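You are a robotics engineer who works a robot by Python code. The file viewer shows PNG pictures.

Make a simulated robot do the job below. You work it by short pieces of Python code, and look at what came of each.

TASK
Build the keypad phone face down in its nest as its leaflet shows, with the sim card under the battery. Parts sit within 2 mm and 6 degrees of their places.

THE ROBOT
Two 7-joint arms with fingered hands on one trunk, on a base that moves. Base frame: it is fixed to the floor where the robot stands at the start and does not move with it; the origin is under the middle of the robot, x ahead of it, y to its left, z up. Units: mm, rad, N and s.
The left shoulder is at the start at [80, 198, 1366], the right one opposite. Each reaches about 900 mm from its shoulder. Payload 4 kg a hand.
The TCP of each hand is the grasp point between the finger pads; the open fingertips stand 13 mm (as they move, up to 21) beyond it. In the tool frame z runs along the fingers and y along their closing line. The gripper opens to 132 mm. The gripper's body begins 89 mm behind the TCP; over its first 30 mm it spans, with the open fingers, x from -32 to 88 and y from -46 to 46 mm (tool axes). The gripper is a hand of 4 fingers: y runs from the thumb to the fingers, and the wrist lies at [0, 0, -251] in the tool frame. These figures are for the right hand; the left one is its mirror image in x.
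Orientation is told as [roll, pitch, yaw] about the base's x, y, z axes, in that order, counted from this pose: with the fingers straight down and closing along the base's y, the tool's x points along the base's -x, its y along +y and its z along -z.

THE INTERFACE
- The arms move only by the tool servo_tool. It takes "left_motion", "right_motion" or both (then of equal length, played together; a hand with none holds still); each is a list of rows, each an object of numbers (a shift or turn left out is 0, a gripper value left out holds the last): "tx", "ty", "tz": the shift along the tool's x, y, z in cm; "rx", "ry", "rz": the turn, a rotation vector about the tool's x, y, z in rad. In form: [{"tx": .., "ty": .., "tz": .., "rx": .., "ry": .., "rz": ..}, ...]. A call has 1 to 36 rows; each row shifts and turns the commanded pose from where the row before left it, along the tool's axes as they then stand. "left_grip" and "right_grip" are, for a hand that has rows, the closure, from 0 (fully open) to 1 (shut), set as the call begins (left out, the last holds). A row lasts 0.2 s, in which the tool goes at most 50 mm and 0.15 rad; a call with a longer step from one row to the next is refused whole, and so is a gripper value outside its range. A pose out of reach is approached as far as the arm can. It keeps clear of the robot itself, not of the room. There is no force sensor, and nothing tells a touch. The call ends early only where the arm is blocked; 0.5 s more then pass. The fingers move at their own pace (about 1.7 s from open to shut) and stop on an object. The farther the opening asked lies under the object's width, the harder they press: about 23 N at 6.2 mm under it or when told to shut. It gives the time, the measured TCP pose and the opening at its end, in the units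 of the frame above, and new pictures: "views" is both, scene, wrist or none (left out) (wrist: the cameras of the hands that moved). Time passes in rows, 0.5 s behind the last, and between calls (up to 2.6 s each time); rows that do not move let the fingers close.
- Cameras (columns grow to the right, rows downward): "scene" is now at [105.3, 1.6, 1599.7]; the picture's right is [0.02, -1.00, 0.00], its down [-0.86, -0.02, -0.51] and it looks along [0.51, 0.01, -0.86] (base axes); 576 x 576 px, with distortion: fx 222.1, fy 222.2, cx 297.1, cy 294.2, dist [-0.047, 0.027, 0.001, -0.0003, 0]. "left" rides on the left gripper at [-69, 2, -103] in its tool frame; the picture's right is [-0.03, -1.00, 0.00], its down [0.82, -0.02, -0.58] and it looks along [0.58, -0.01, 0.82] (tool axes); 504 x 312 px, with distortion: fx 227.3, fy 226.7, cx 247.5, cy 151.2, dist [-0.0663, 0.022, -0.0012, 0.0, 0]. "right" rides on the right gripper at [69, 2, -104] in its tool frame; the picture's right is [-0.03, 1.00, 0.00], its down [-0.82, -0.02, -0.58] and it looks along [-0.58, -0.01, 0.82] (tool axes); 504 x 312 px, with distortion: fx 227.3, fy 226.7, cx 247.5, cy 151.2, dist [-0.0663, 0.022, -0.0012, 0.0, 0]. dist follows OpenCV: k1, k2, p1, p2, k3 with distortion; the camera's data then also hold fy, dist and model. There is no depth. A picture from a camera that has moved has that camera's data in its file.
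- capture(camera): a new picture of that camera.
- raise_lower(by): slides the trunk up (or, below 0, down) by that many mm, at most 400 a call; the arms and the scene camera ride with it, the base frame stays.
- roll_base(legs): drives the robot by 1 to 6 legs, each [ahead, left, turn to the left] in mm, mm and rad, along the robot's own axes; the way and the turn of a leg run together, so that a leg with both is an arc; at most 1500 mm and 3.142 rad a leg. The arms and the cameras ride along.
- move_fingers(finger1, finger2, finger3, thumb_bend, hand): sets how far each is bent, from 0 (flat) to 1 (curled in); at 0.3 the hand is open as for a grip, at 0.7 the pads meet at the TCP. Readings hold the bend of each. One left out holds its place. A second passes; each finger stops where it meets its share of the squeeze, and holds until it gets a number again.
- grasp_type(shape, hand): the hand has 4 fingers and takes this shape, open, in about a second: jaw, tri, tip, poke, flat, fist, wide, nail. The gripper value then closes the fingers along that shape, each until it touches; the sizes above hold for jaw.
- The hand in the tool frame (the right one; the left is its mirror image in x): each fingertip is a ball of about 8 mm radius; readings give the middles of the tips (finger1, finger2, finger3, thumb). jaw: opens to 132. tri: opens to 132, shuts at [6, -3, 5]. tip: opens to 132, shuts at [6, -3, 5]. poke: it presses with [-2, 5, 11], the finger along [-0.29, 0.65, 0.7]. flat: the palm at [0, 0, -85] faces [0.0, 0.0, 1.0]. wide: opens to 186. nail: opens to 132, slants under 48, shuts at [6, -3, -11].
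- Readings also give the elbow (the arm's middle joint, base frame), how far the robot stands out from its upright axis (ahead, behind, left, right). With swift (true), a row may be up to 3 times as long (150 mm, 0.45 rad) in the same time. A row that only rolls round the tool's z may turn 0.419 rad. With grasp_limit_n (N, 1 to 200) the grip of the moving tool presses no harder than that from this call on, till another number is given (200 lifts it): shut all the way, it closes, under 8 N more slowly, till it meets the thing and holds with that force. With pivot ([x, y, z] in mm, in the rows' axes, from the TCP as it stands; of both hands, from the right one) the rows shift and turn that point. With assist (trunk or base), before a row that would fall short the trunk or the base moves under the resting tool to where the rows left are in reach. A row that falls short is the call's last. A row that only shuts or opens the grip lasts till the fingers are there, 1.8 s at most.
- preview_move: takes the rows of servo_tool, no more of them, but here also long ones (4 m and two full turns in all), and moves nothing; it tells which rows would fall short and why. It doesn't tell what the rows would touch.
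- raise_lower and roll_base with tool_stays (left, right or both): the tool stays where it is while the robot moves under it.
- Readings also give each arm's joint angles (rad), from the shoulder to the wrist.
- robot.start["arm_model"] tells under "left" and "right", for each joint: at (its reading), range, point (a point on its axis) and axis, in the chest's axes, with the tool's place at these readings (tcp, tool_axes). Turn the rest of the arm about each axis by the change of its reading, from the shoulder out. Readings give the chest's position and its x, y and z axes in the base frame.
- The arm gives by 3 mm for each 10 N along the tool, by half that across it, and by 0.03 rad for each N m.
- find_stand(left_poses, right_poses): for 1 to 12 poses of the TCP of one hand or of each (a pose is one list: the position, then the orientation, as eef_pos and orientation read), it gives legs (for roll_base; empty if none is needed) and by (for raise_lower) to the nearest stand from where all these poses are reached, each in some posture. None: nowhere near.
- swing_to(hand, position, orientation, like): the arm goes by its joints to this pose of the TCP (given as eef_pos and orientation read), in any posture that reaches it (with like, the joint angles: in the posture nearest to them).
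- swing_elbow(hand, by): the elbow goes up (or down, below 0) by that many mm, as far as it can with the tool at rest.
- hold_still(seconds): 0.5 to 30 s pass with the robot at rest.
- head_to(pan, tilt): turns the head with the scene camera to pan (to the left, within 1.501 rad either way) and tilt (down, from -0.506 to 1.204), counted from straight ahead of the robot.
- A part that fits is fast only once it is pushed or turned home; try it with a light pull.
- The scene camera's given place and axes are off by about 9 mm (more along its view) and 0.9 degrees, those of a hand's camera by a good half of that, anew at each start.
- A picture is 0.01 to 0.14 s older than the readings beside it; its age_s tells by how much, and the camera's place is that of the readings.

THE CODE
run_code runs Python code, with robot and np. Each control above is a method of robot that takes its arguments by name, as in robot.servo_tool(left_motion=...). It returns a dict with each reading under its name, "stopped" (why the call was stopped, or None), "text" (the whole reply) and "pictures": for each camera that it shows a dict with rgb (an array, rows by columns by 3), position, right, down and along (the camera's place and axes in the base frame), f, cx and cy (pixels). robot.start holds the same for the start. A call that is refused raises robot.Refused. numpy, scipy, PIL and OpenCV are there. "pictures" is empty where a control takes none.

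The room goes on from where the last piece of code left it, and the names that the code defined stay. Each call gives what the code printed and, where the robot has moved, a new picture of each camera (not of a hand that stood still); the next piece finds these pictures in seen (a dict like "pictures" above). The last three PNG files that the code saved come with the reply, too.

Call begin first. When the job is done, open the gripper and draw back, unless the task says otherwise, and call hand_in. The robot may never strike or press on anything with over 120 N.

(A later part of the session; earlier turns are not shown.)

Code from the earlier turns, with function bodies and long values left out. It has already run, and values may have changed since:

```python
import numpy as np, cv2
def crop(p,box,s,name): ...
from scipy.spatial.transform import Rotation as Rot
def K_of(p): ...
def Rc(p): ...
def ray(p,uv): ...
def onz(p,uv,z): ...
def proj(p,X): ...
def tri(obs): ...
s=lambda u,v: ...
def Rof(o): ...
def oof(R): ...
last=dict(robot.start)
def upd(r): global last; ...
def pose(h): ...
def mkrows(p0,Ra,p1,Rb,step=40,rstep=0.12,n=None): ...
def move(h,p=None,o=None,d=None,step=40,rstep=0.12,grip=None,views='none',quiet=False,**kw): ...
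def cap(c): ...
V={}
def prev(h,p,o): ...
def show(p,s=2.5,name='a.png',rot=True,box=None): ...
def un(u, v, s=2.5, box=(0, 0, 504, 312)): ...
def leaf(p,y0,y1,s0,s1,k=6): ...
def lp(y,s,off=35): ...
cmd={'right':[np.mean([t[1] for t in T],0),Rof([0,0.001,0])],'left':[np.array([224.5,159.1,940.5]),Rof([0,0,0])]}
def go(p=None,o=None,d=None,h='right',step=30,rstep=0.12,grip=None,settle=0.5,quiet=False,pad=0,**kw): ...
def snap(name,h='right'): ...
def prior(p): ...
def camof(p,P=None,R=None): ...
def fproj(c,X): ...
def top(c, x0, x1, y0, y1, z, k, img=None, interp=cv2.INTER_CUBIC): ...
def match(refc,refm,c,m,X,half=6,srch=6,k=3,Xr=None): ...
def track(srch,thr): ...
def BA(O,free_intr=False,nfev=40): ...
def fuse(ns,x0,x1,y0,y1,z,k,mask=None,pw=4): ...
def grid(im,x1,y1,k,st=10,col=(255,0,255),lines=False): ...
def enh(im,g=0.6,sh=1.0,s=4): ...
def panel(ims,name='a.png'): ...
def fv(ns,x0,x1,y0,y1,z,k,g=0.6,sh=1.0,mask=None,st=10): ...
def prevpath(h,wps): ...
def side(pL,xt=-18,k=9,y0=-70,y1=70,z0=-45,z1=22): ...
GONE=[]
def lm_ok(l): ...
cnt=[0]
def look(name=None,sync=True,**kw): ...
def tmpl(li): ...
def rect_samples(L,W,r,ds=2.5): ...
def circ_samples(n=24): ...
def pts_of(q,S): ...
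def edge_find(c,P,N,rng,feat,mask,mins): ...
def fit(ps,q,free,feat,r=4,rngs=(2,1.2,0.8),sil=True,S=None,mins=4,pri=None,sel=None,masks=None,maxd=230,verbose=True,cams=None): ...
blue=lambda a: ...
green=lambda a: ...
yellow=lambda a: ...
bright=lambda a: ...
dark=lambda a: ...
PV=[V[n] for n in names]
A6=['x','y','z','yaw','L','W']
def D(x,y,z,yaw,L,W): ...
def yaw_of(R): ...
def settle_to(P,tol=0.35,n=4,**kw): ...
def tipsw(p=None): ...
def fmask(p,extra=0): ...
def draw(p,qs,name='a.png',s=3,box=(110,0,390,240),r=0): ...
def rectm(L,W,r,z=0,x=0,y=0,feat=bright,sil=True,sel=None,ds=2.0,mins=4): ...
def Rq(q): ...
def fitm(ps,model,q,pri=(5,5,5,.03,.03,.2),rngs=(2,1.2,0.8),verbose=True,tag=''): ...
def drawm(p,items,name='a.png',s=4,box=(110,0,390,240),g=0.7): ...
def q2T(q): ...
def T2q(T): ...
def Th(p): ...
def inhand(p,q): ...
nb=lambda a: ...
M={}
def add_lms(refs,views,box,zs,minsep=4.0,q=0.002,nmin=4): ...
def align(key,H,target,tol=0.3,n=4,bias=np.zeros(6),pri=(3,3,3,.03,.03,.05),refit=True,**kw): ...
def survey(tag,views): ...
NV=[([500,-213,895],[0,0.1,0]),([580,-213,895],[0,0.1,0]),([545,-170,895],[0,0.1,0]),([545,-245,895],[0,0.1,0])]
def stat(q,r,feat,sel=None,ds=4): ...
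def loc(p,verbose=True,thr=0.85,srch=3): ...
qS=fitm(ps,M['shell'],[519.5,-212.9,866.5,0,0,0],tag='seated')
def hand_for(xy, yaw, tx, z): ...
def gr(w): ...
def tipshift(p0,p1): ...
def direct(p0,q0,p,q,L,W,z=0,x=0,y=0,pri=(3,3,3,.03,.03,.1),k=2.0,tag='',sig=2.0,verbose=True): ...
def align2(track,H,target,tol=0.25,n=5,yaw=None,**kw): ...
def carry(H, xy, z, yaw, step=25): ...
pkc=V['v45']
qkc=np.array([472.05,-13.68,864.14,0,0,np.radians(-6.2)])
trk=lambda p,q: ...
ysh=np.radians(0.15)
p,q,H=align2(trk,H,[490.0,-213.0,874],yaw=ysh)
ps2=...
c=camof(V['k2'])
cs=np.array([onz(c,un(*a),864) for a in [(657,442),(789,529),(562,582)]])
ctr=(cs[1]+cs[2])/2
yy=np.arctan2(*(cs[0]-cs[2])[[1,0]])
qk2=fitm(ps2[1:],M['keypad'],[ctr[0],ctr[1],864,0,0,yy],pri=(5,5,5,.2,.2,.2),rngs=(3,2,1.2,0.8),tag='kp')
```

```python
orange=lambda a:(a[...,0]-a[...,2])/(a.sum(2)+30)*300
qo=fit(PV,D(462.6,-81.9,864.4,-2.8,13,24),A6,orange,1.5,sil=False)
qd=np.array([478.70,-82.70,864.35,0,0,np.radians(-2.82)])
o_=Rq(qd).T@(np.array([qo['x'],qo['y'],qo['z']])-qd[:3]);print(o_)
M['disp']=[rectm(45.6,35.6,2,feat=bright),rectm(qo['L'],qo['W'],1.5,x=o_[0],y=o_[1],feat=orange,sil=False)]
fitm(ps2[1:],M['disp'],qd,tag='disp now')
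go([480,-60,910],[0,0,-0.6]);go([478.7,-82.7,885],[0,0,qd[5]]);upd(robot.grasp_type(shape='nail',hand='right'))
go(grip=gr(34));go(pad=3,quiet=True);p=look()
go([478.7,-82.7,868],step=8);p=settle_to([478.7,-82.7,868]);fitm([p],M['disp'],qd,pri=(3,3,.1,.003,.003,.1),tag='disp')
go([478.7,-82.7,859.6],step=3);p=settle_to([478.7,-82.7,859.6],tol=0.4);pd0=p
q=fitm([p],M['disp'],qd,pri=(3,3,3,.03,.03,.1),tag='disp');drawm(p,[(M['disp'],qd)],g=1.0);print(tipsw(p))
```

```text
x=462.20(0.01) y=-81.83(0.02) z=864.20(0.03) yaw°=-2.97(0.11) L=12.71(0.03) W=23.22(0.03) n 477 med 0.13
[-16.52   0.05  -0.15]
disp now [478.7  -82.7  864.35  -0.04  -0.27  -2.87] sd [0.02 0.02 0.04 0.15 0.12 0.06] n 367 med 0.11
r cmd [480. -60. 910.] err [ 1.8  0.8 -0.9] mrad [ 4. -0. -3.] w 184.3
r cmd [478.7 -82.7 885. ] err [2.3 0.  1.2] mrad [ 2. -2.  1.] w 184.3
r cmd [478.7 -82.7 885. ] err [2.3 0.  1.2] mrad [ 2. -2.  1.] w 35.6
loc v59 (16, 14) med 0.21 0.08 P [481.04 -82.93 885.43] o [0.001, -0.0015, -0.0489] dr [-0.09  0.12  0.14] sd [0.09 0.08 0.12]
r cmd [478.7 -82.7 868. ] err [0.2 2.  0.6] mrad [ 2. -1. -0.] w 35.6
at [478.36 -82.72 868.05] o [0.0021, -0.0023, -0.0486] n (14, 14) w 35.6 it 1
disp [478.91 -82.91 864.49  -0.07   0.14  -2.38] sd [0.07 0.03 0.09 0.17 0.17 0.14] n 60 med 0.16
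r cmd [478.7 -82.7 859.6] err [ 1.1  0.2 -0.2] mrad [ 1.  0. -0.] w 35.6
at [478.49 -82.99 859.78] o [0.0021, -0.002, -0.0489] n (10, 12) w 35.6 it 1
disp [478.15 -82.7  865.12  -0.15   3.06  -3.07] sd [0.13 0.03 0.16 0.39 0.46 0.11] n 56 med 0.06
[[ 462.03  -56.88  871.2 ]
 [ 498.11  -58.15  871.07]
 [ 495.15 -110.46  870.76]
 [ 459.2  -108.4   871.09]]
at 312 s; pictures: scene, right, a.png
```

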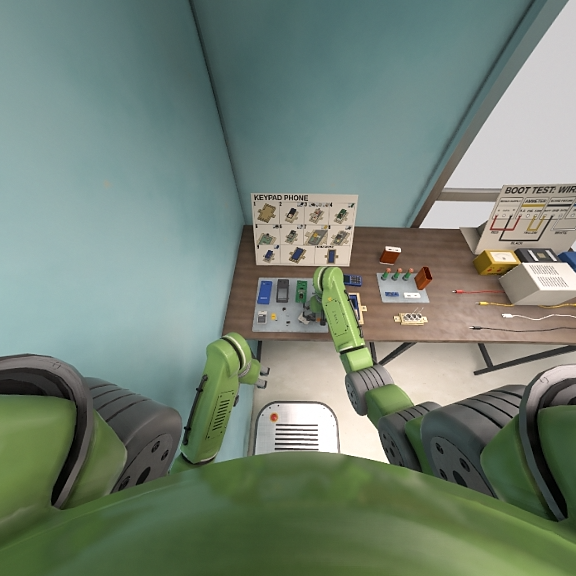

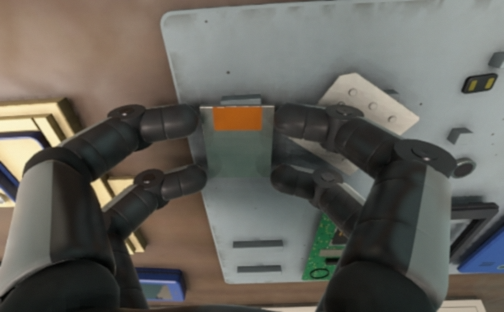

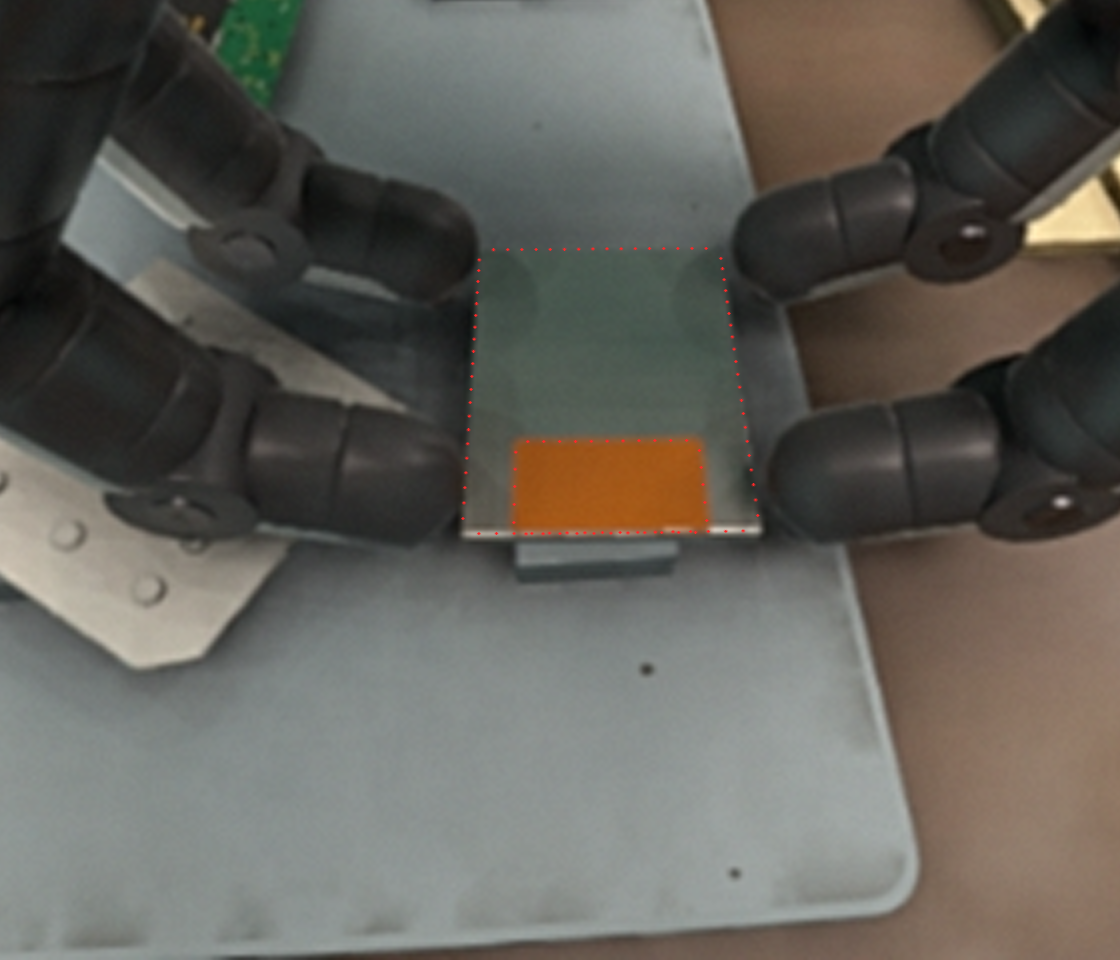

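```python
def shift(p0,p1,box,feat=bright,mode=cv2.MOTION_TRANSLATION):
    g0,g1=[feat(p['rgb'].astype(np.float32)).astype(np.float32) for p in(p0,p1)]
    a=g0[box[1]:box[3],box[0]:box[2]];W=np.array([[1,0,box[0]],[0,1,box[1]]],np.float32)
    try: cc,W=cv2.findTransformECC(a,g1,W,mode,(3,80,1e-5),None,3)
    except: return np.array([np.nan]*3)
    return np.array([W[0,2]-box[0],W[1,2]-box[1],cc])
ob=(206,108,270,140)
GONE.append((450,508,-108,-58,856))
r=go(grip=1.0,grasp_limit_n=3);r=go(pad=3,quiet=True);p=look();pd1=p;print(r['right_width'],r['right_fingertips'],shift(pd0,p,ob,orange));print(tipshift(pd0,p).tolist() if 0 else '')
r=go(d=[0,0,3.8],step=2);p=look();print(shift(pd0,p,ob,orange),tipshift(pd1,p).round(2).tolist())
for i in range(4):
    r=upd(robot.hold_still(seconds=2));p=snap('t');print(r['clock'],r['right_width'],shift(pd0,p,ob,orange),tipshift(pd1,p).round(2).tolist())
```

```text
r cmd [478.49 -82.99 859.78] err [-1.19 -0.61  0.52] mrad [ 1. -0. -0.] w 29.7
loc v64 (10, 12) med 0.29 0.06 P [478.5 -83.  859.8] o [0.0022, -0.0019, -0.0488] dr [ 0.64  0.62 -0.07] sd [0.1  0.08 0.11]
29.7 [[17.7, 22.0, -11.2], [-18.4, 22.1, -11.0], [-17.3, -23.3, -10.1], [18.2, -24.7, -10.3]] [-1.85  0.68  1.  ]

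r cmd [478.5 -83.  863.6] err [ 0.1 -0.7 -0.8] mrad [ 1. -0. -0.] w 29.7
loc v65 (11, 13) med 0.39 0.05 P [478.46 -83.18 862.97] o [0.0025, -0.0018, -0.0489] dr [-0.15  0.19  0.12] sd [0.1  0.09 0.12]
[-1.78  0.7   1.  ] [[0.05, -0.01], [-0.05, 0.1], [-0.02, 0.01], [0.0, 0.0]]
318.4 29.7 [-1.77  0.7   1.  ] [[0.07, -0.01], [-0.0, 0.04], [-0.01, -0.01], [-0.03, 0.01]]
320.4 29.7 [-1.75  0.7   1.  ] [[0.05, 0.01], [-0.03, 0.03], [-0.02, 0.05], [-0.02, 0.03]]
322.4 29.7 [-1.75  0.71  1.  ] [[0.07, 0.01], [-0.06, 0.02], [-0.06, -0.01], [0.0, 0.04]]
324.4 29.7 [-1.79  0.69  1.  ] [[0.07, 0.01], [-0.09, 0.01], [0.01, 0.01], [-0.03, 0.02]]
at 324 s; pictures: scene, right
```

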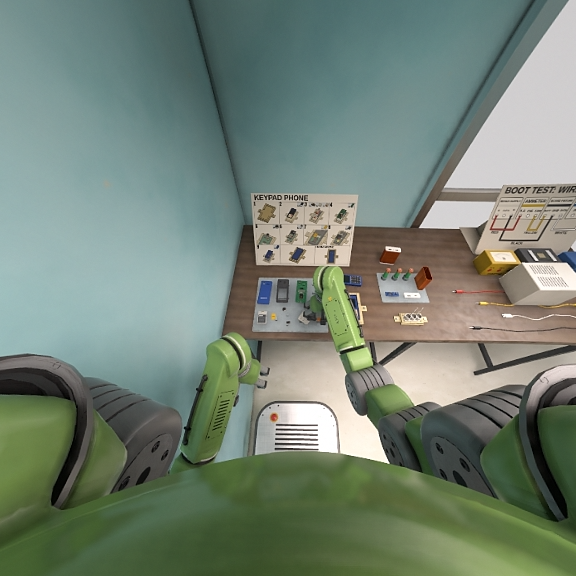

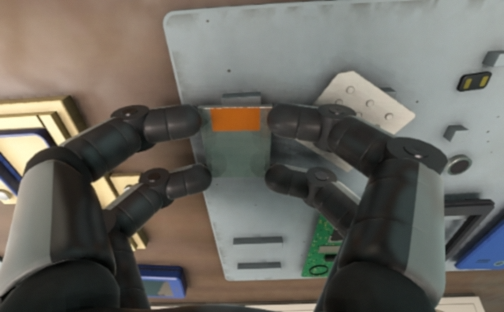

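```python
WG=[None]
_go=go
def go(*a,**k):
    r=_go(*a,**k)
    if WG[0] is not None and k.get('h','right')=='right' and k.get('grip') is None and abs(r['right_width']-WG[0])>2.5:
        w=WG[0];WG[0]=None;raise RuntimeError('opening changed from %s to %s'%(w,r['right_width']))
    return r
WG[0]=29.7
Mo=M['disp'][1:]
b0=fitm([pd0],Mo,qd,pri=(3,3,.01,.001,.001,.1),tag='pre')-qd;print(b0)
q=fitm([pd1],Mo,qd+b0,pri=(3,3,.01,.001,.001,.1),tag='closed')-b0;H=inhand(pd1,q);print(H[:3,3],np.degrees(q[3:]))
go(d=[0,0,16],step=6);p=look();print(shift(pd0,p,ob,orange))
carry(H,(539.45,-212.95),882,ysh,step=20);p=look();print(shift(pd0,p,ob,orange))
q=T2q(Th(p)@H);print(q[:3],np.degrees(q[3:]));q2=fitm([p],M['disp'],q,pri=(3,3,3,.03,.03,.1),tag='edges');drawm(p,[(M['disp'],q),(M['shell'],qS)],g=1.0)
```

```text
pre [479.02 -82.72 864.35  -0.     0.02  -3.01] sd [0.04 0.11 0.01 0.06 0.06 0.31] n 32 med 0.14
[ 0.32 -0.02 -0.   -0.    0.   -0.  ]
closed [479.22 -83.94 864.35  -0.     0.04  -2.65] sd [0.04 0.11 0.01 0.06 0.06 0.33] n 32 med 0.31
[-0.45 -0.89 -4.56] [-0.    0.02 -2.46]
r cmd [478.46 -83.18 878.97] err [-0.66  0.88  0.33] mrad [ 0. -0. -0.] w 29.7
loc v66 (16, 11) med 0.32 0.08 P [477.98 -83.09 879.35] o [0.0022, -0.0011, -0.049] dr [ 0.27 -0.11 -0.38] sd [0.09 0.09 0.11]
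[-1.78  0.69  1.  ]
r cmd [ 539.01 -212.06  877.44] err [-0.11 -1.14 -0.84] mrad [0. 0. 1.] w 29.7
loc v67 (29, 42) med 0.25 0.05 P [ 538.6  -213.63  877.71] o [0.0004, -0.0016, -0.002] dr [0.1  0.45 0.27] sd [0.07 0.04 0.07]
[-1.9   0.69  1.  ]
[ 539.03 -214.52  882.26] [-0.11  0.04  0.23]
edges [ 538.47 -214.08  883.33    0.57    3.52    0.3 ] sd [0.11 0.03 0.16 0.27 0.14 0.13] n 58 med 0.04
at 328 s; pictures: scene, right, a.png
```

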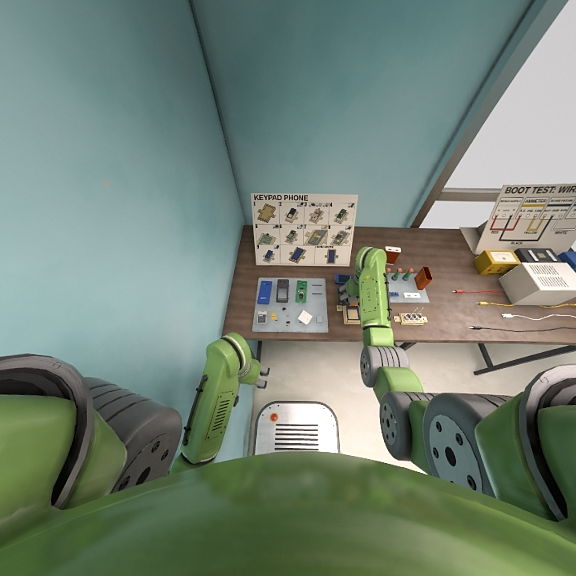

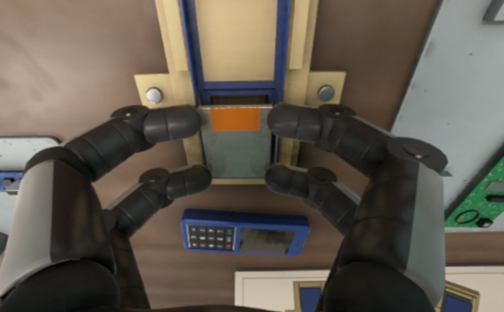

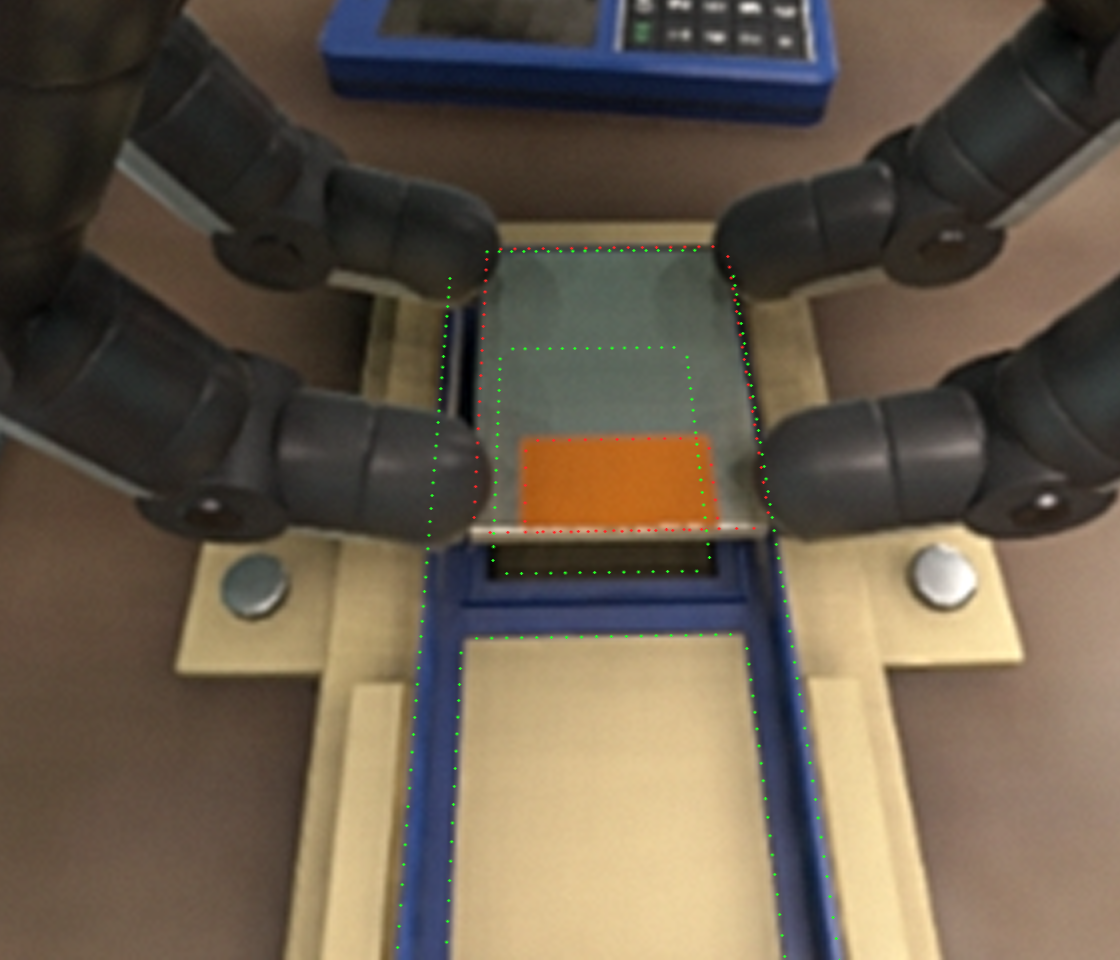

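```python
M['hole']=[rectm(41.95,38.07,2,feat=bright,sil=False)];qh=np.array([490.05,-213.1,859.7,0,0,0.004])
fitm([p],M['hole'],qh,pri=(3,3,.05,.001,.001,.1),tag='hole')
fitm([V['k0']],M['hole'],qh,pri=(3,3,.05,.001,.001,.1),tag='hole k0')
H[:3,3]=[-0.3,-0.6,-4.8]
fix=lambda p,q:q
p,q,H=align2(fix,H,[539.45,-212.95,872],yaw=ysh);fitm([p],M['hole'],qh,pri=(3,3,.05,.001,.001,.1),tag='hole');print(shift(pd0,p,ob,orange))
go(d=[0,0,-3],step=1.5,quiet=True)
p,q,H=align2(fix,H,[539.45,-212.95,869.0],tol=0.22,n=7);fitm([p],M['hole'],qh,pri=(3,3,.05,.001,.001,.1),tag='hole');print(shift(pd0,p,ob,orange))
drawm(p,[(M['disp'],q),(M['shell'],qS)],g=0.8)
```

```text
hole [ 489.92 -213.08  859.7     0.     -0.      0.07] sd [0.04 0.02 0.05 0.06 0.06 0.11] n 52 med 0.04
hole k0 [ 489.99 -213.1   859.71   -0.01    0.02    0.14] sd [0.03 0.03 0.05 0.06 0.06 0.11] n 74 med 0.05
part [ 539.35 -213.41  872.55] [-0.14  0.09  0.23] err [ 0.1   0.46 -0.55] hand [ 539.05 -212.81  867.75] nlm (25, 41) w 29.7 inhand [-0.3 -0.6 -4.8]
hole [ 489.72 -213.1   859.68    0.     -0.      0.07] sd [0.03 0.02 0.05 0.06 0.06 0.1 ] n 52 med 0.03
[-1.91  0.72  1.  ]
part [ 540.1  -213.48  868.95] [-0.18  0.    0.25] err [-0.65  0.53  0.05] hand [ 539.81 -212.89  864.14] nlm (21, 41) w 29.8 inhand [-0.3 -0.6 -4.8]
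hole [ 489.84 -212.93  859.67    0.     -0.      0.02] sd [0.03 0.02 0.05 0.06 0.06 0.1 ] n 51 med 0.04
[-1.56  0.77  1.  ]
at 340 s; pictures: scene, right, a.png
```

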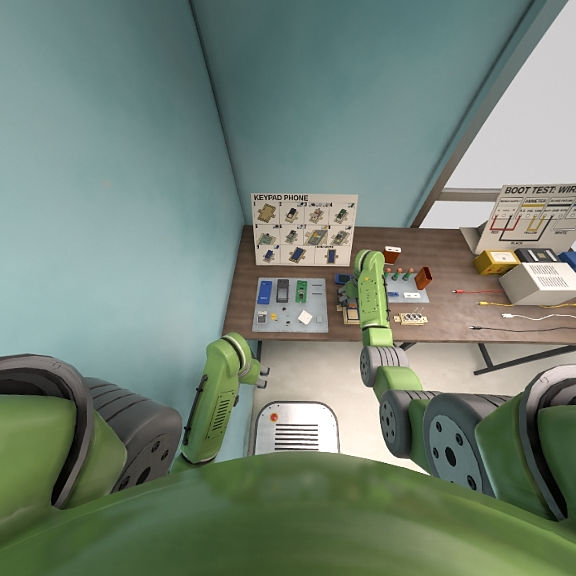

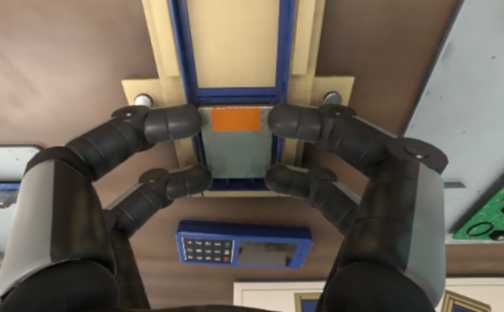

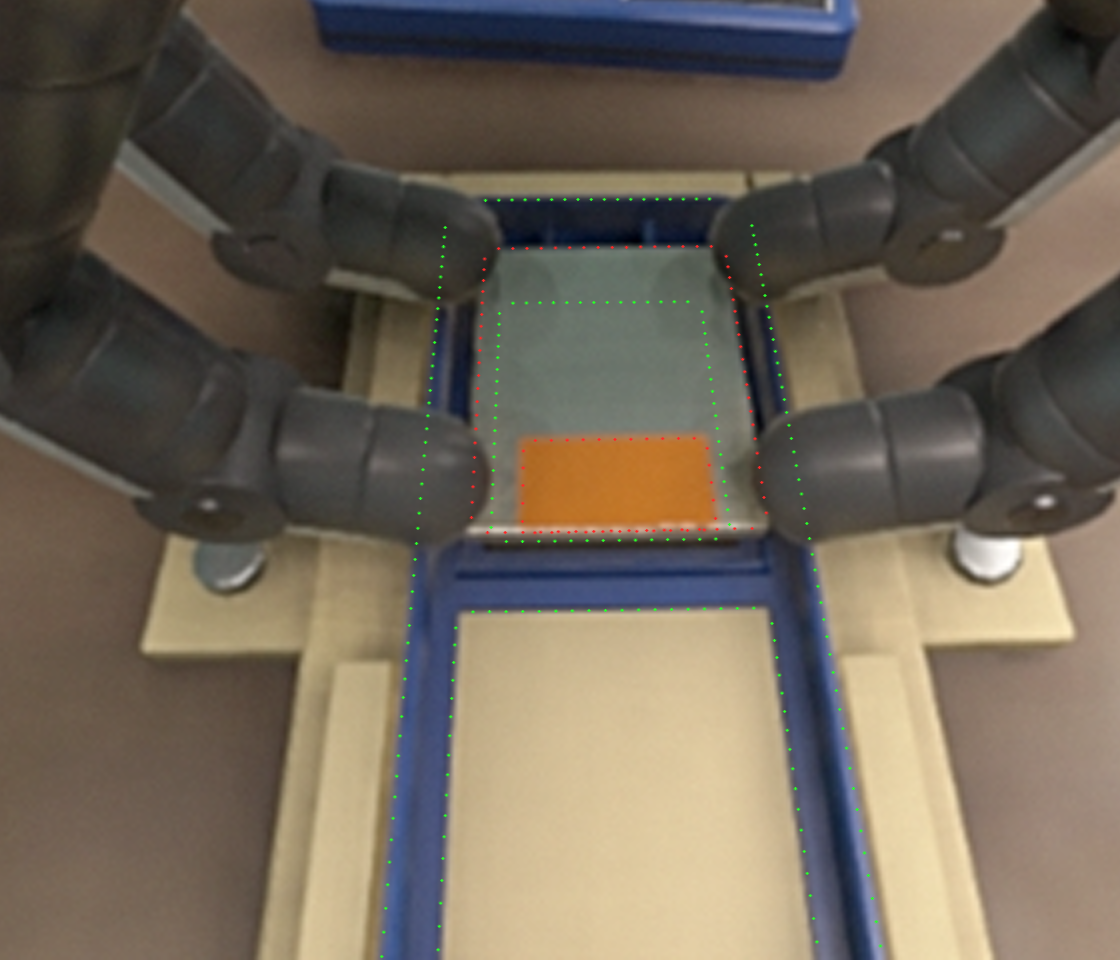

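```python
def fine(target,H,tol=(0.25,0.25,0.45),n=10,gain=0.7,track=None,log=True):
    tol=np.array(tol);d=None
    for i in range(n):
        p=look(verbose=False);q=T2q(Th(p)@H)
        if track: q=track(p,q);H=inhand(p,q)
        e=np.array(target)-q[:3]
        if log: print(i,'err',e,'' if d is None else ('cmd',d,'got',q[:3]-q_),last['right_width'])
        if (abs(e)<tol).all() or i==n-1: break
        d=e*np.where(abs(e)>1.5,0.9,gain);q_=q[:3].copy();go(d=d,step=3,quiet=True)
    print('part',q[:3],np.degrees(q[3:]),'hand',p['est'][0],'nlm',p['nlm'])
    return p,q,H
p,q,H=fine([539.35,-212.95,869.4],H);print(shift(pd0,p,ob,orange));fitm([p],M['hole'],qh,pri=(3,3,.05,.001,.001,.1),tag='hole')
```

```text
0 err [-0.78  0.53  0.47]  29.8
1 err [0.38 0.63 0.22] ('cmd', array([-0.54,  0.37,  0.33]), 'got', array([-1.16, -0.1 ,  0.25])) 29.7
2 err [ 0.32 -0.31  0.47] ('cmd', array([0.27, 0.44, 0.15]), 'got', array([ 0.06,  0.94, -0.25])) 29.7
3 err [-0.52 -0.29  0.14] ('cmd', array([ 0.23, -0.21,  0.33]), 'got', array([ 0.84, -0.02,  0.33])) 29.7
4 err [ 0.47  0.79 -0.11] ('cmd', array([-0.36, -0.2 ,  0.1 ]), 'got', array([-0.99, -1.08,  0.25])) 29.7
5 err [-0.49 -0.2   0.38] ('cmd', array([ 0.33,  0.56, -0.08]), 'got', array([ 0.96,  0.99, -0.48])) 29.8
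6 err [-0.2  -0.17 -0.16] ('cmd', array([-0.34, -0.14,  0.26]), 'got', array([-0.29, -0.03,  0.53])) 29.8
part [ 539.55 -212.78  869.56] [-0.15  0.12  0.24] hand [ 539.25 -212.18  864.76] nlm (22, 42)
[-1.79  0.75  1.  ]
hole [ 489.49 -212.38  859.67    0.     -0.     -0.03] sd [0.03 0.02 0.05 0.06 0.06 0.1 ] n 51 med 0.03
at 345 s; pictures: scene
```

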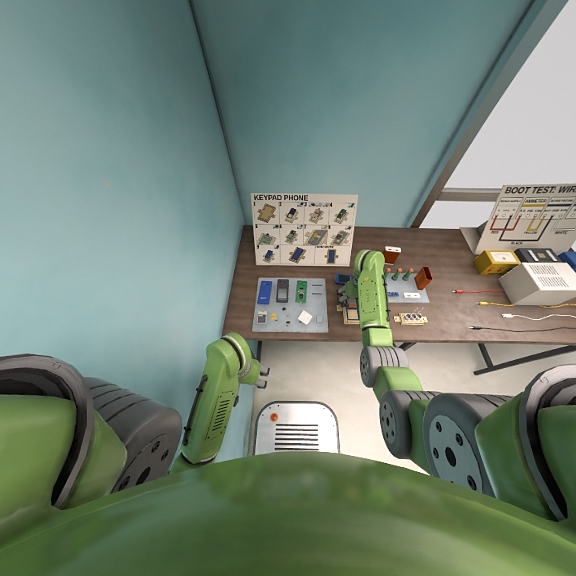

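```python
for i in range(cnt[0]-13,cnt[0]+1):
    pp=V['v%d'%i];qq=fitm([pp],M['hole'],qh,pri=(3,3,.05,.001,.001,.1),verbose=False);print(i,pp['est'][0],qq[:2],np.degrees(qq[5]).round(2),shift(pd0,pp,ob,orange))
```

```text
73 [ 539.06 -212.99  864.52] [ 489.87 -213.11] 0.17 [-1.89  0.75  1.  ]
74 [ 538.93 -212.09  864.31] [ 489.77 -212.55] 0.12 [-1.94  0.77  1.  ]
75 [ 538.93 -212.08  864.28] [ 489.78 -212.55] 0.12 [-1.94  0.77  1.  ]
76 [ 538.92 -212.08  864.28] [ 489.77 -212.55] 0.12 [-1.92  0.78  1.  ]
77 [ 538.93 -212.07  864.28] [ 489.78 -212.55] 0.11 [-1.93  0.75  1.  ]
78 [ 539.75 -212.03  864.26] [ 489.82 -212.52] 0.05 [-1.91  0.77  1.  ]
79 [ 539.81 -212.89  864.14] [ 489.84 -212.93] 0.02 [-1.56  0.77  1.  ]
80 [ 539.84 -212.88  864.12] [ 489.85 -212.93] 0.02 [-1.54  0.77  1.  ]
81 [ 538.66 -212.98  864.38] [ 489.44 -213.01] 0.09 [-1.56  0.76  1.  ]
82 [ 538.74 -212.04  864.13] [ 489.45 -212.41] 0.08 [-1.64  0.74  1.  ]
83 [ 539.57 -212.06  864.46] [ 489.45 -212.43] 0.01 [-1.63  0.73  1.  ]
84 [ 538.58 -213.14  864.71] [ 489.52 -212.43] 0.08 [-1.64  0.74  1.  ]
85 [ 539.54 -212.15  864.22] [ 489.46 -212.37] -0.08 [-1.78  0.73  1.  ]
86 [ 539.25 -212.18  864.76] [ 489.49 -212.38] -0.03 [-1.79  0.75  1.  ]
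at 345 s; pictures: none, as the robot has not moved
```

```python
def fine(target,H,tol=(0.25,0.25,0.4),n=12,gain=0.45,track=None,log=True):
    tol=np.array(tol);d=None
    for i in range(n):
        p=look(verbose=False);q=T2q(Th(p)@H)
        if track: q=track(p,q);H=inhand(p,q)
        e=np.array(target(p) if callable(target) else target)-q[:3]
        if log: print(i,'err',e,'' if d is None else ('cmd %s got %s'%(d,q[:3]-q_)),last['right_width'])
        if (abs(e)<tol).all() or i==n-1: break
        d=e*np.where(abs(e)>1.2,0.85,gain);d[abs(e)<tol*0.6]=0;q_=q[:3].copy();go(d=d,step=3,quiet=True)
    print('part',q[:3],np.degrees(q[3:]),'hand',p['est'][0],'nlm',p['nlm'])
    return p,q,H
def tg(p):
    qq=fitm([p],M['hole'],qh,pri=(3,3,.05,.001,.001,.1),verbose=False);return [qq[0]+49.4,qq[1]+0.12,869.8]
p,q,H=fine(tg,H);print(shift(pd0,p,ob,orange),tg(p))
```

```text
0 err [-0.66  0.52  0.24]  29.8
1 err [-0.72  0.53  0.24] cmd [-0.3   0.23  0.11] got [ 0.04 -0.01  0.  ] 29.8
2 err [ 0.44 -0.42  0.03] cmd [-0.32  0.24  0.11] got [-1.09  0.92  0.21] 29.8
3 err [ 0.43 -0.38 -0.01] cmd [ 0.2  -0.19  0.  ] got [ 0.   -0.04  0.05] 29.8
4 err [-0.55  0.61 -0.35] cmd [ 0.19 -0.17  0.  ] got [ 0.92 -0.98  0.34] 29.6
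5 err [-0.46  0.66  0.35] cmd [-0.25  0.27 -0.16] got [-0.13 -0.07 -0.7 ] 29.6
6 err [-0.36 -0.32  0.05] cmd [-0.21  0.3   0.16] got [-0.11  0.99  0.3 ] 29.6
7 err [-0.36 -0.33  0.06] cmd [-0.16 -0.14  0.  ] got [ 0.01  0.01 -0.01] 29.6
8 err [ 0.71 -0.24 -0.13] cmd [-0.16 -0.15  0.  ] got [-0.99 -0.08  0.19] 29.6
9 err [ 0.74 -0.24 -0.16] cmd [ 0.32 -0.11  0.  ] got [-0.01 -0.    0.03] 29.6
10 err [ 0.75 -0.24 -0.19] cmd [ 0.33 -0.11  0.  ] got [-0.03  0.    0.02] 29.6
11 err [-0.27 -0.17  0.1 ] cmd [ 0.34 -0.11  0.  ] got [ 0.95 -0.05 -0.29] 29.6
part [ 539.13 -212.09  869.7 ] [-0.15  0.1   0.23] hand [ 538.83 -211.49  864.9 ] nlm (22, 42)
[-1.65  0.69  1.  ] [np.float64(538.8599157874412), np.float64(-212.25797243722138), 869.8]
at 355 s; pictures: scene
```

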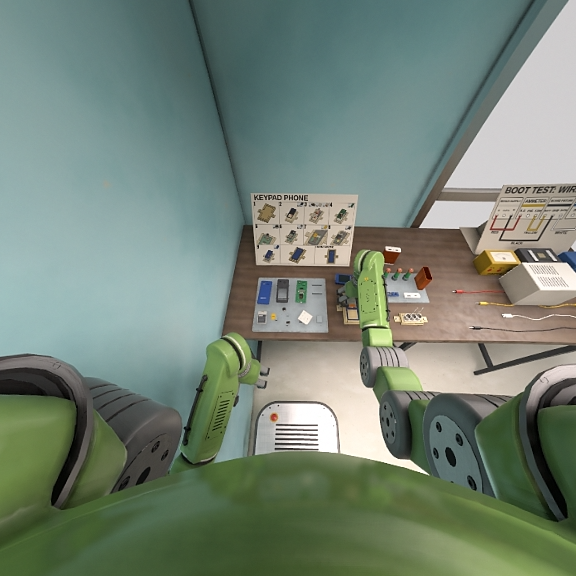

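```python
WG[0]=None
go(grip=gr(35));p=look();pr=p
go(d=[0,0,28],step=8);upd(robot.grasp_type(shape='wide',hand='right'))
ps=survey('dp',NV)
qS=fitm(ps,M['shell'][:2],qS,tag='shell');qh=fitm(ps,M['hole'],qh,pri=(3,3,1,.001,.001,.1),tag='hole')
qD=fitm(ps,M['disp'],[538.9,-212.3,864.3,0,0,0],pri=(3,3,3,.1,.1,.1),tag='disp')
panel([fv([p['name'] for p in ps],455,585,-245,-181,z,8,0.5) for z in (862.5,864.3)],'a.png');drawm(pr,[],name='b.png')
```

```text
r cmd [ 538.83 -211.49  864.9 ] err [ 0.17  0.99 -0.1 ] mrad [ 0.  1. -0.] w 34.7
loc v99 (21, 44) med 0.33 0.11 P [ 538.81 -211.5   864.91] o [-0.0004, -0.0006, -0.002] dr [-0.37 -0.76  0.24] sd [0.07 0.04 0.07]
r cmd [ 538.81 -211.5   892.91] err [ 1.19  0.5  -0.01] mrad [0. 1. 0.] w 34.7
loc dp0 (39, 102) med 0.26 0.05 P [ 500.02 -213.46  895.47] o [-0.0006, 0.0953, -0.0026] dr [ 0.48 -0.29  0.18] sd [0.06 0.05 0.08]
loc dp1 (36, 73) med 0.25 0.04 P [ 579.82 -213.38  894.66] o [-0.0002, 0.0972, -0.0035] dr [ 0.43 -0.85  0.19] sd [0.06 0.05 0.08]
loc dp2 (52, 70) med 0.30 0.04 P [ 544.65 -169.77  896.36] o [-0.0016, 0.0975, -0.0038] dr [-0.88  0.08 -0.06] sd [0.06 0.05 0.1 ]
loc dp3 (46, 88) med 0.28 0.05 P [ 543.71 -245.26  895.17] o [-0.0007, 0.0968, -0.0037] dr [0.01 0.47 0.44] sd [0.06 0.05 0.08]
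shell [ 520.46 -212.45  866.27    0.98    1.59    0.34] sd [0.03 0.02 0.04 0.13 0.05 0.03] n 492 med 0.16
hole [ 489.68 -212.44  859.57    0.05    0.01    0.02] sd [0.03 0.02 0.07 0.06 0.06 0.07] n 174 med 0.06
disp [ 539.22 -212.34  863.73   -0.62    0.5    -0.29] sd [0.02 0.02 0.05 0.2  0.11 0.06] n 301 med 0.13
at 365 s; pictures: scene, right, a.png, b.png
```

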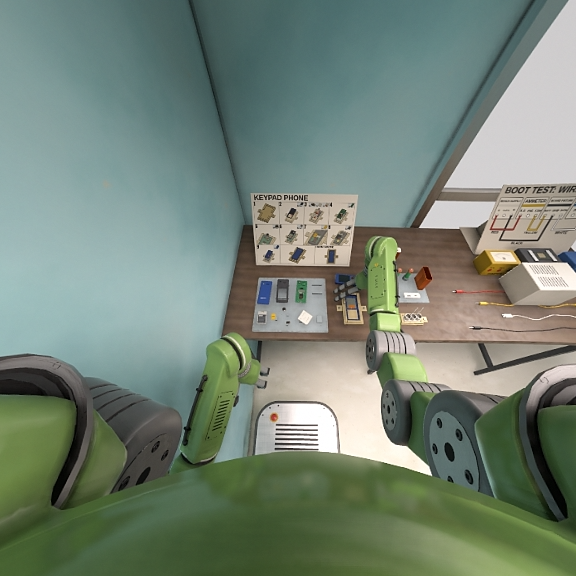

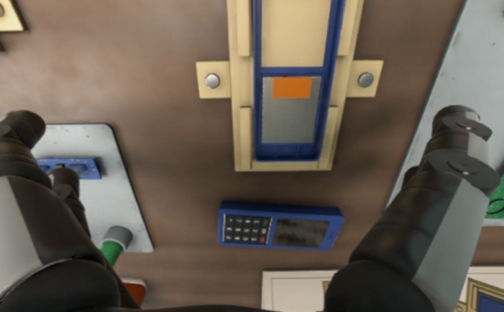

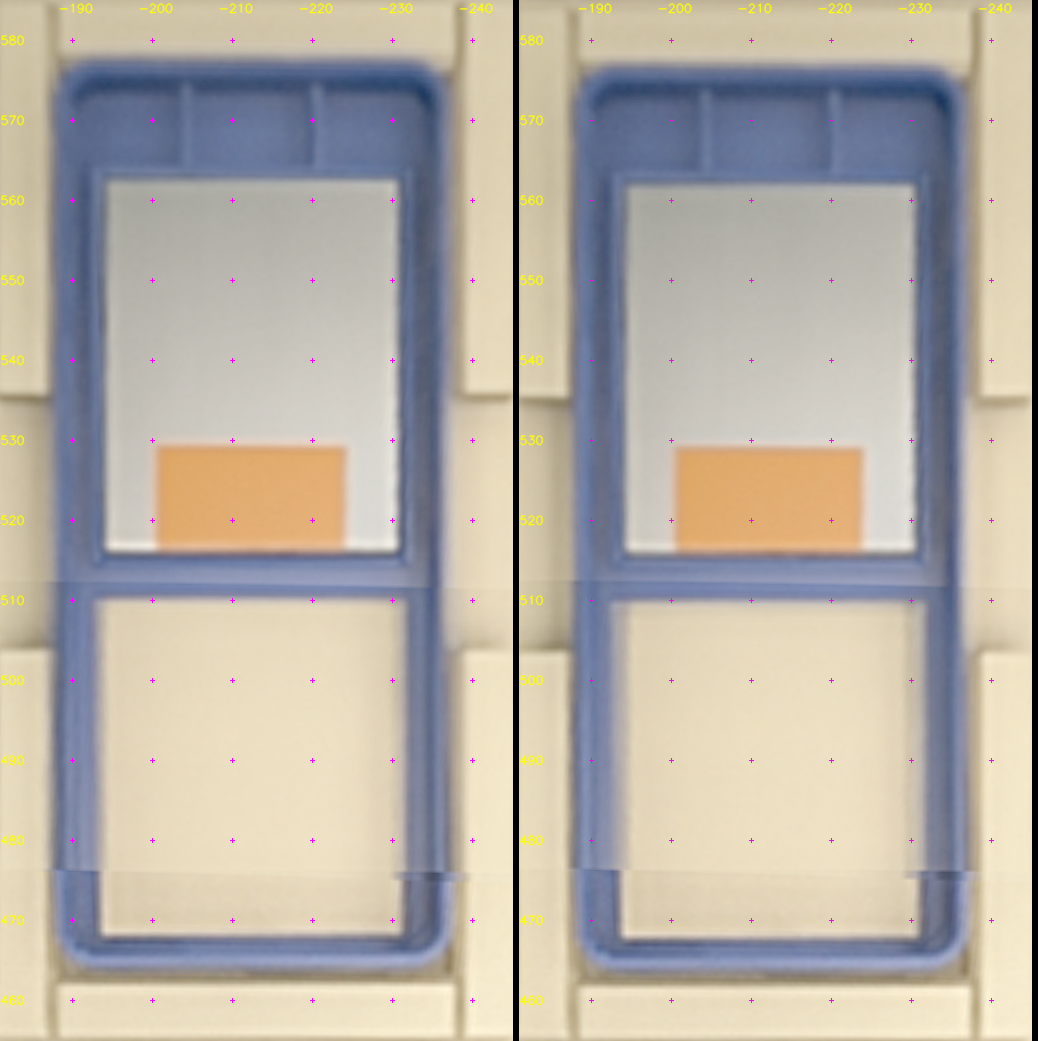

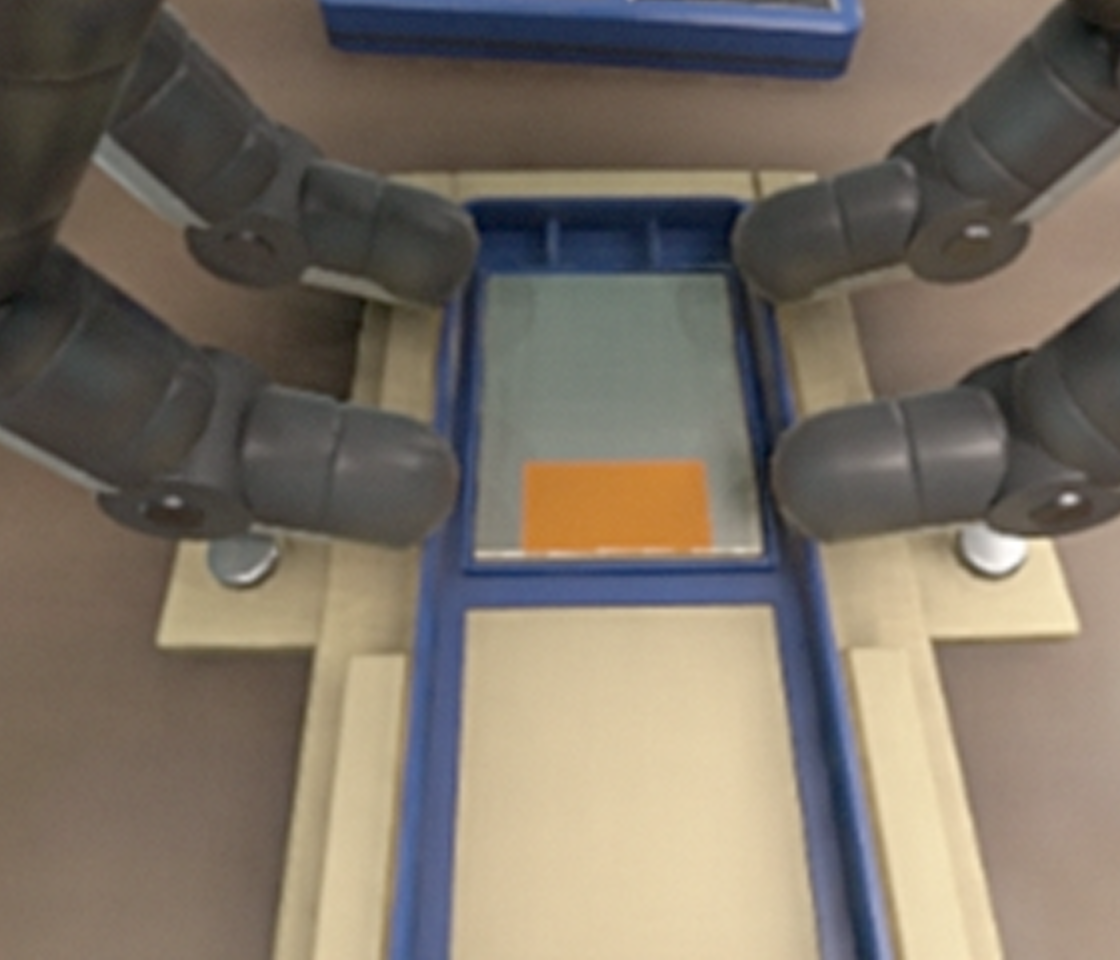

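```python
go([520,-120,905],[0,0,0.6]);go([468,2,895],[0,0,np.pi/2]);upd(robot.grasp_type(shape='nail',hand='right'))
go(grip=gr(4),grasp_limit_n=200);go(pad=6,quiet=True);p=look()
go([468,2,876],step=8);p=settle_to([468,2,876],tol=0.6);print(last['right_fingertips'])
q=fitm([p],M['keypad'],qk2,tag='kp');drawm(p,[(M['keypad'],qk2)],g=1.0)
```

```text
r cmd [ 520. -120.  905.] err [0.4 0.3 0.2] mrad [-1. -4. -3.] w 185.5
r cmd [468.   2. 895.] err [-0.4  0.3  0.5] mrad [-4.  1. -4.] w 185.5
r cmd [468.   2. 895.] err [-0.4  0.3  0.5] mrad [-4.  1. -4.] w 5.2
loc v104 (36, 5) med 0.22 0.02 P [468.59   1.71 895.53] o [0.0004, 0.0038, 1.5659] dr [1.17 0.05 0.03] sd [0.08 0.09 0.1 ]
r cmd [468.   2. 876.] err [ 0.9 -0.7 -1.1] mrad [-0.  1.  1.] w 5.2
at [468.     1.63 875.98] o [0.0006, 0.0033, 1.5659] n (15, 5) w 5.2 it 1
[[17.9, 10.5, -11.0], [-18.4, 10.2, -10.9], [-17.2, -10.1, -11.0], [17.1, -11.7, -11.4]]
kp [471.66 -24.97 863.85  12.96   7.36 -30.57] sd [0.12 0.05 0.19 0.95 1.23 0.23] n 42 med 0.01
at 379 s; pictures: scene, right, a.png
```

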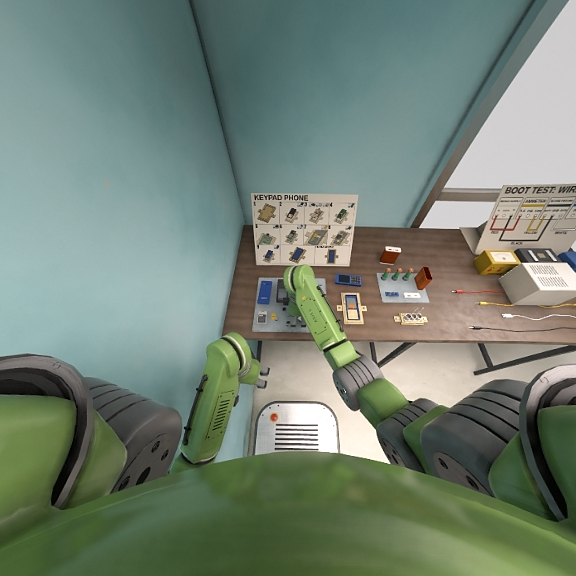

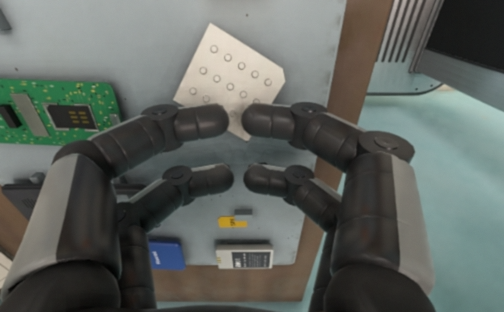

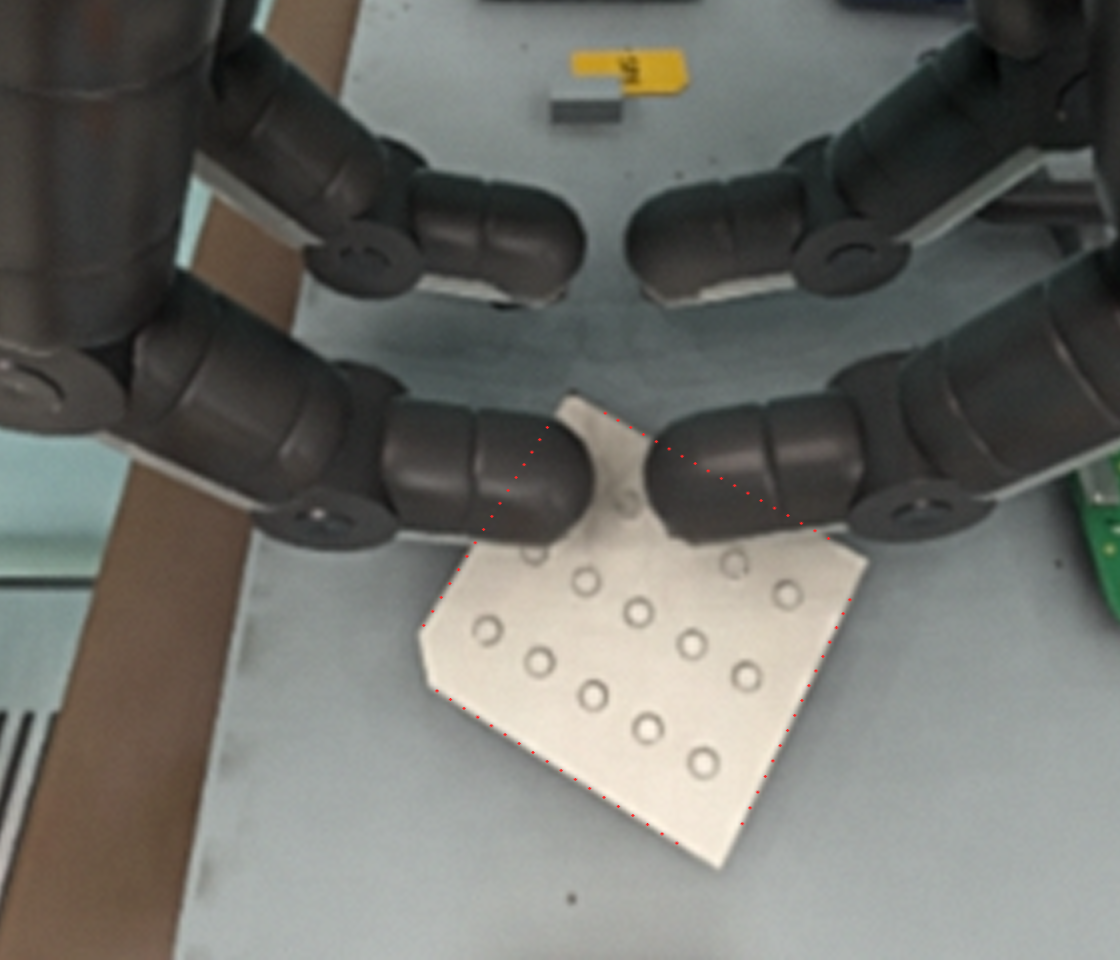

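```python
go([468,2,864],step=2);p=look()
go([468,2,861.0],step=1);p=look()
q=fitm([p],M['keypad'],[471.7,-24.5,864.2,0,0,qk2[5]],pri=(3,3,1,.1,.1,.1),rngs=(3,2,1),tag='kp');drawm(p,[(M['keypad'],q)],g=1.0)
```

```text
r cmd [468.   2. 864.] err [-0.4  1.2  0.1] mrad [-1.  0.  1.] w 5.2
loc v107 (14, 7) med 0.29 0.03 P [468.33   3.19 864.2 ] o [0.0012, 0.0044, 1.5663] dr [1.22 0.4  0.16] sd [0.08 0.1  0.09]
r cmd [468.   2. 861.] err [-0.3 -0.8 -0.2] mrad [ 0. -0.  1.] w 5.8
loc v108 (12, 7) med 0.32 0.08 P [468.36   1.52 861.67] o [0.0004, 0.0036, 1.5661] dr [0.55 0.07 0.29] sd [0.07 0.1  0.09]
kp [471.39 -24.88 864.22   1.85   0.91 -31.09] sd [0.52 0.85 0.65 2.99 2.42 0.4 ] n 23 med 0.02
at 383 s; pictures: scene, right, a.png
```

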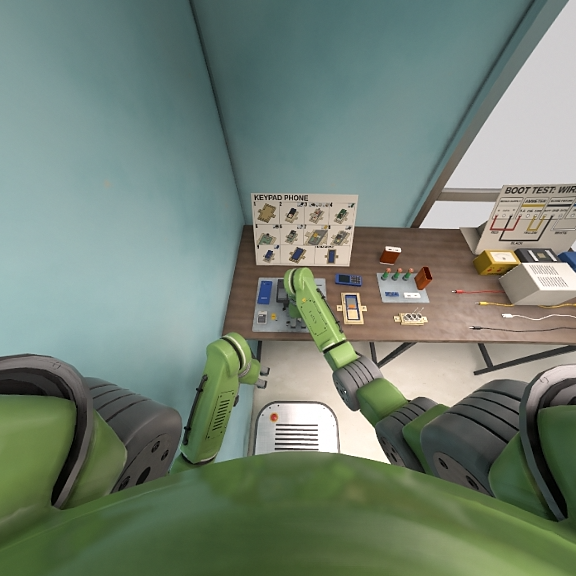

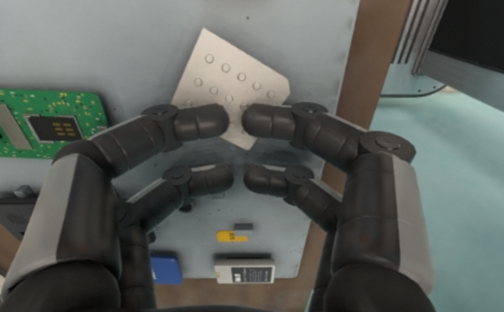

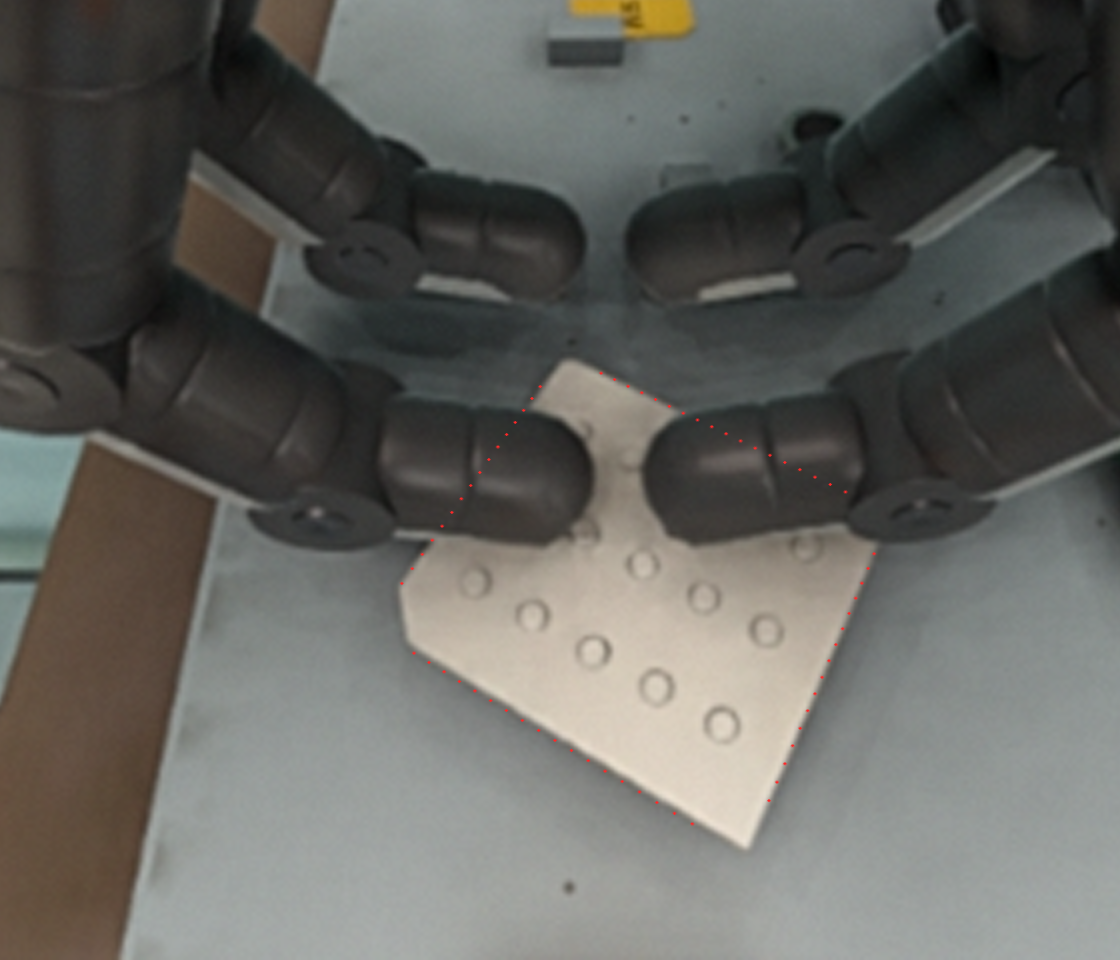

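```python
go(d=[-3,11,-0.5],step=1.5);p=look()
q=fitm([p],M['keypad'],[468.4,-13.9,864.2,0,0,q[5]],pri=(3,3,.3,.02,.02,.1),rngs=(3,2,1),tag='kp');drawm(p,[(M['keypad'],q)],g=1.0)
```

```text
r cmd [465.36  12.52 861.17] err [-0.56  0.08  0.73] mrad [-1.  1.  1.] w 5.3
loc v109 (13, 7) med 0.14 0.11 P [465.16  12.29 861.85] o [0.0004, 0.005, 1.566] dr [0.08 0.72 0.18] sd [0.07 0.09 0.09]
kp [468.76 -12.11 864.21   0.12  -0.2  -31.08] sd [0.21 0.33 0.3  1.14 1.05 0.64] n 6 med 0.06
at 385 s; pictures: scene, right, a.png
```

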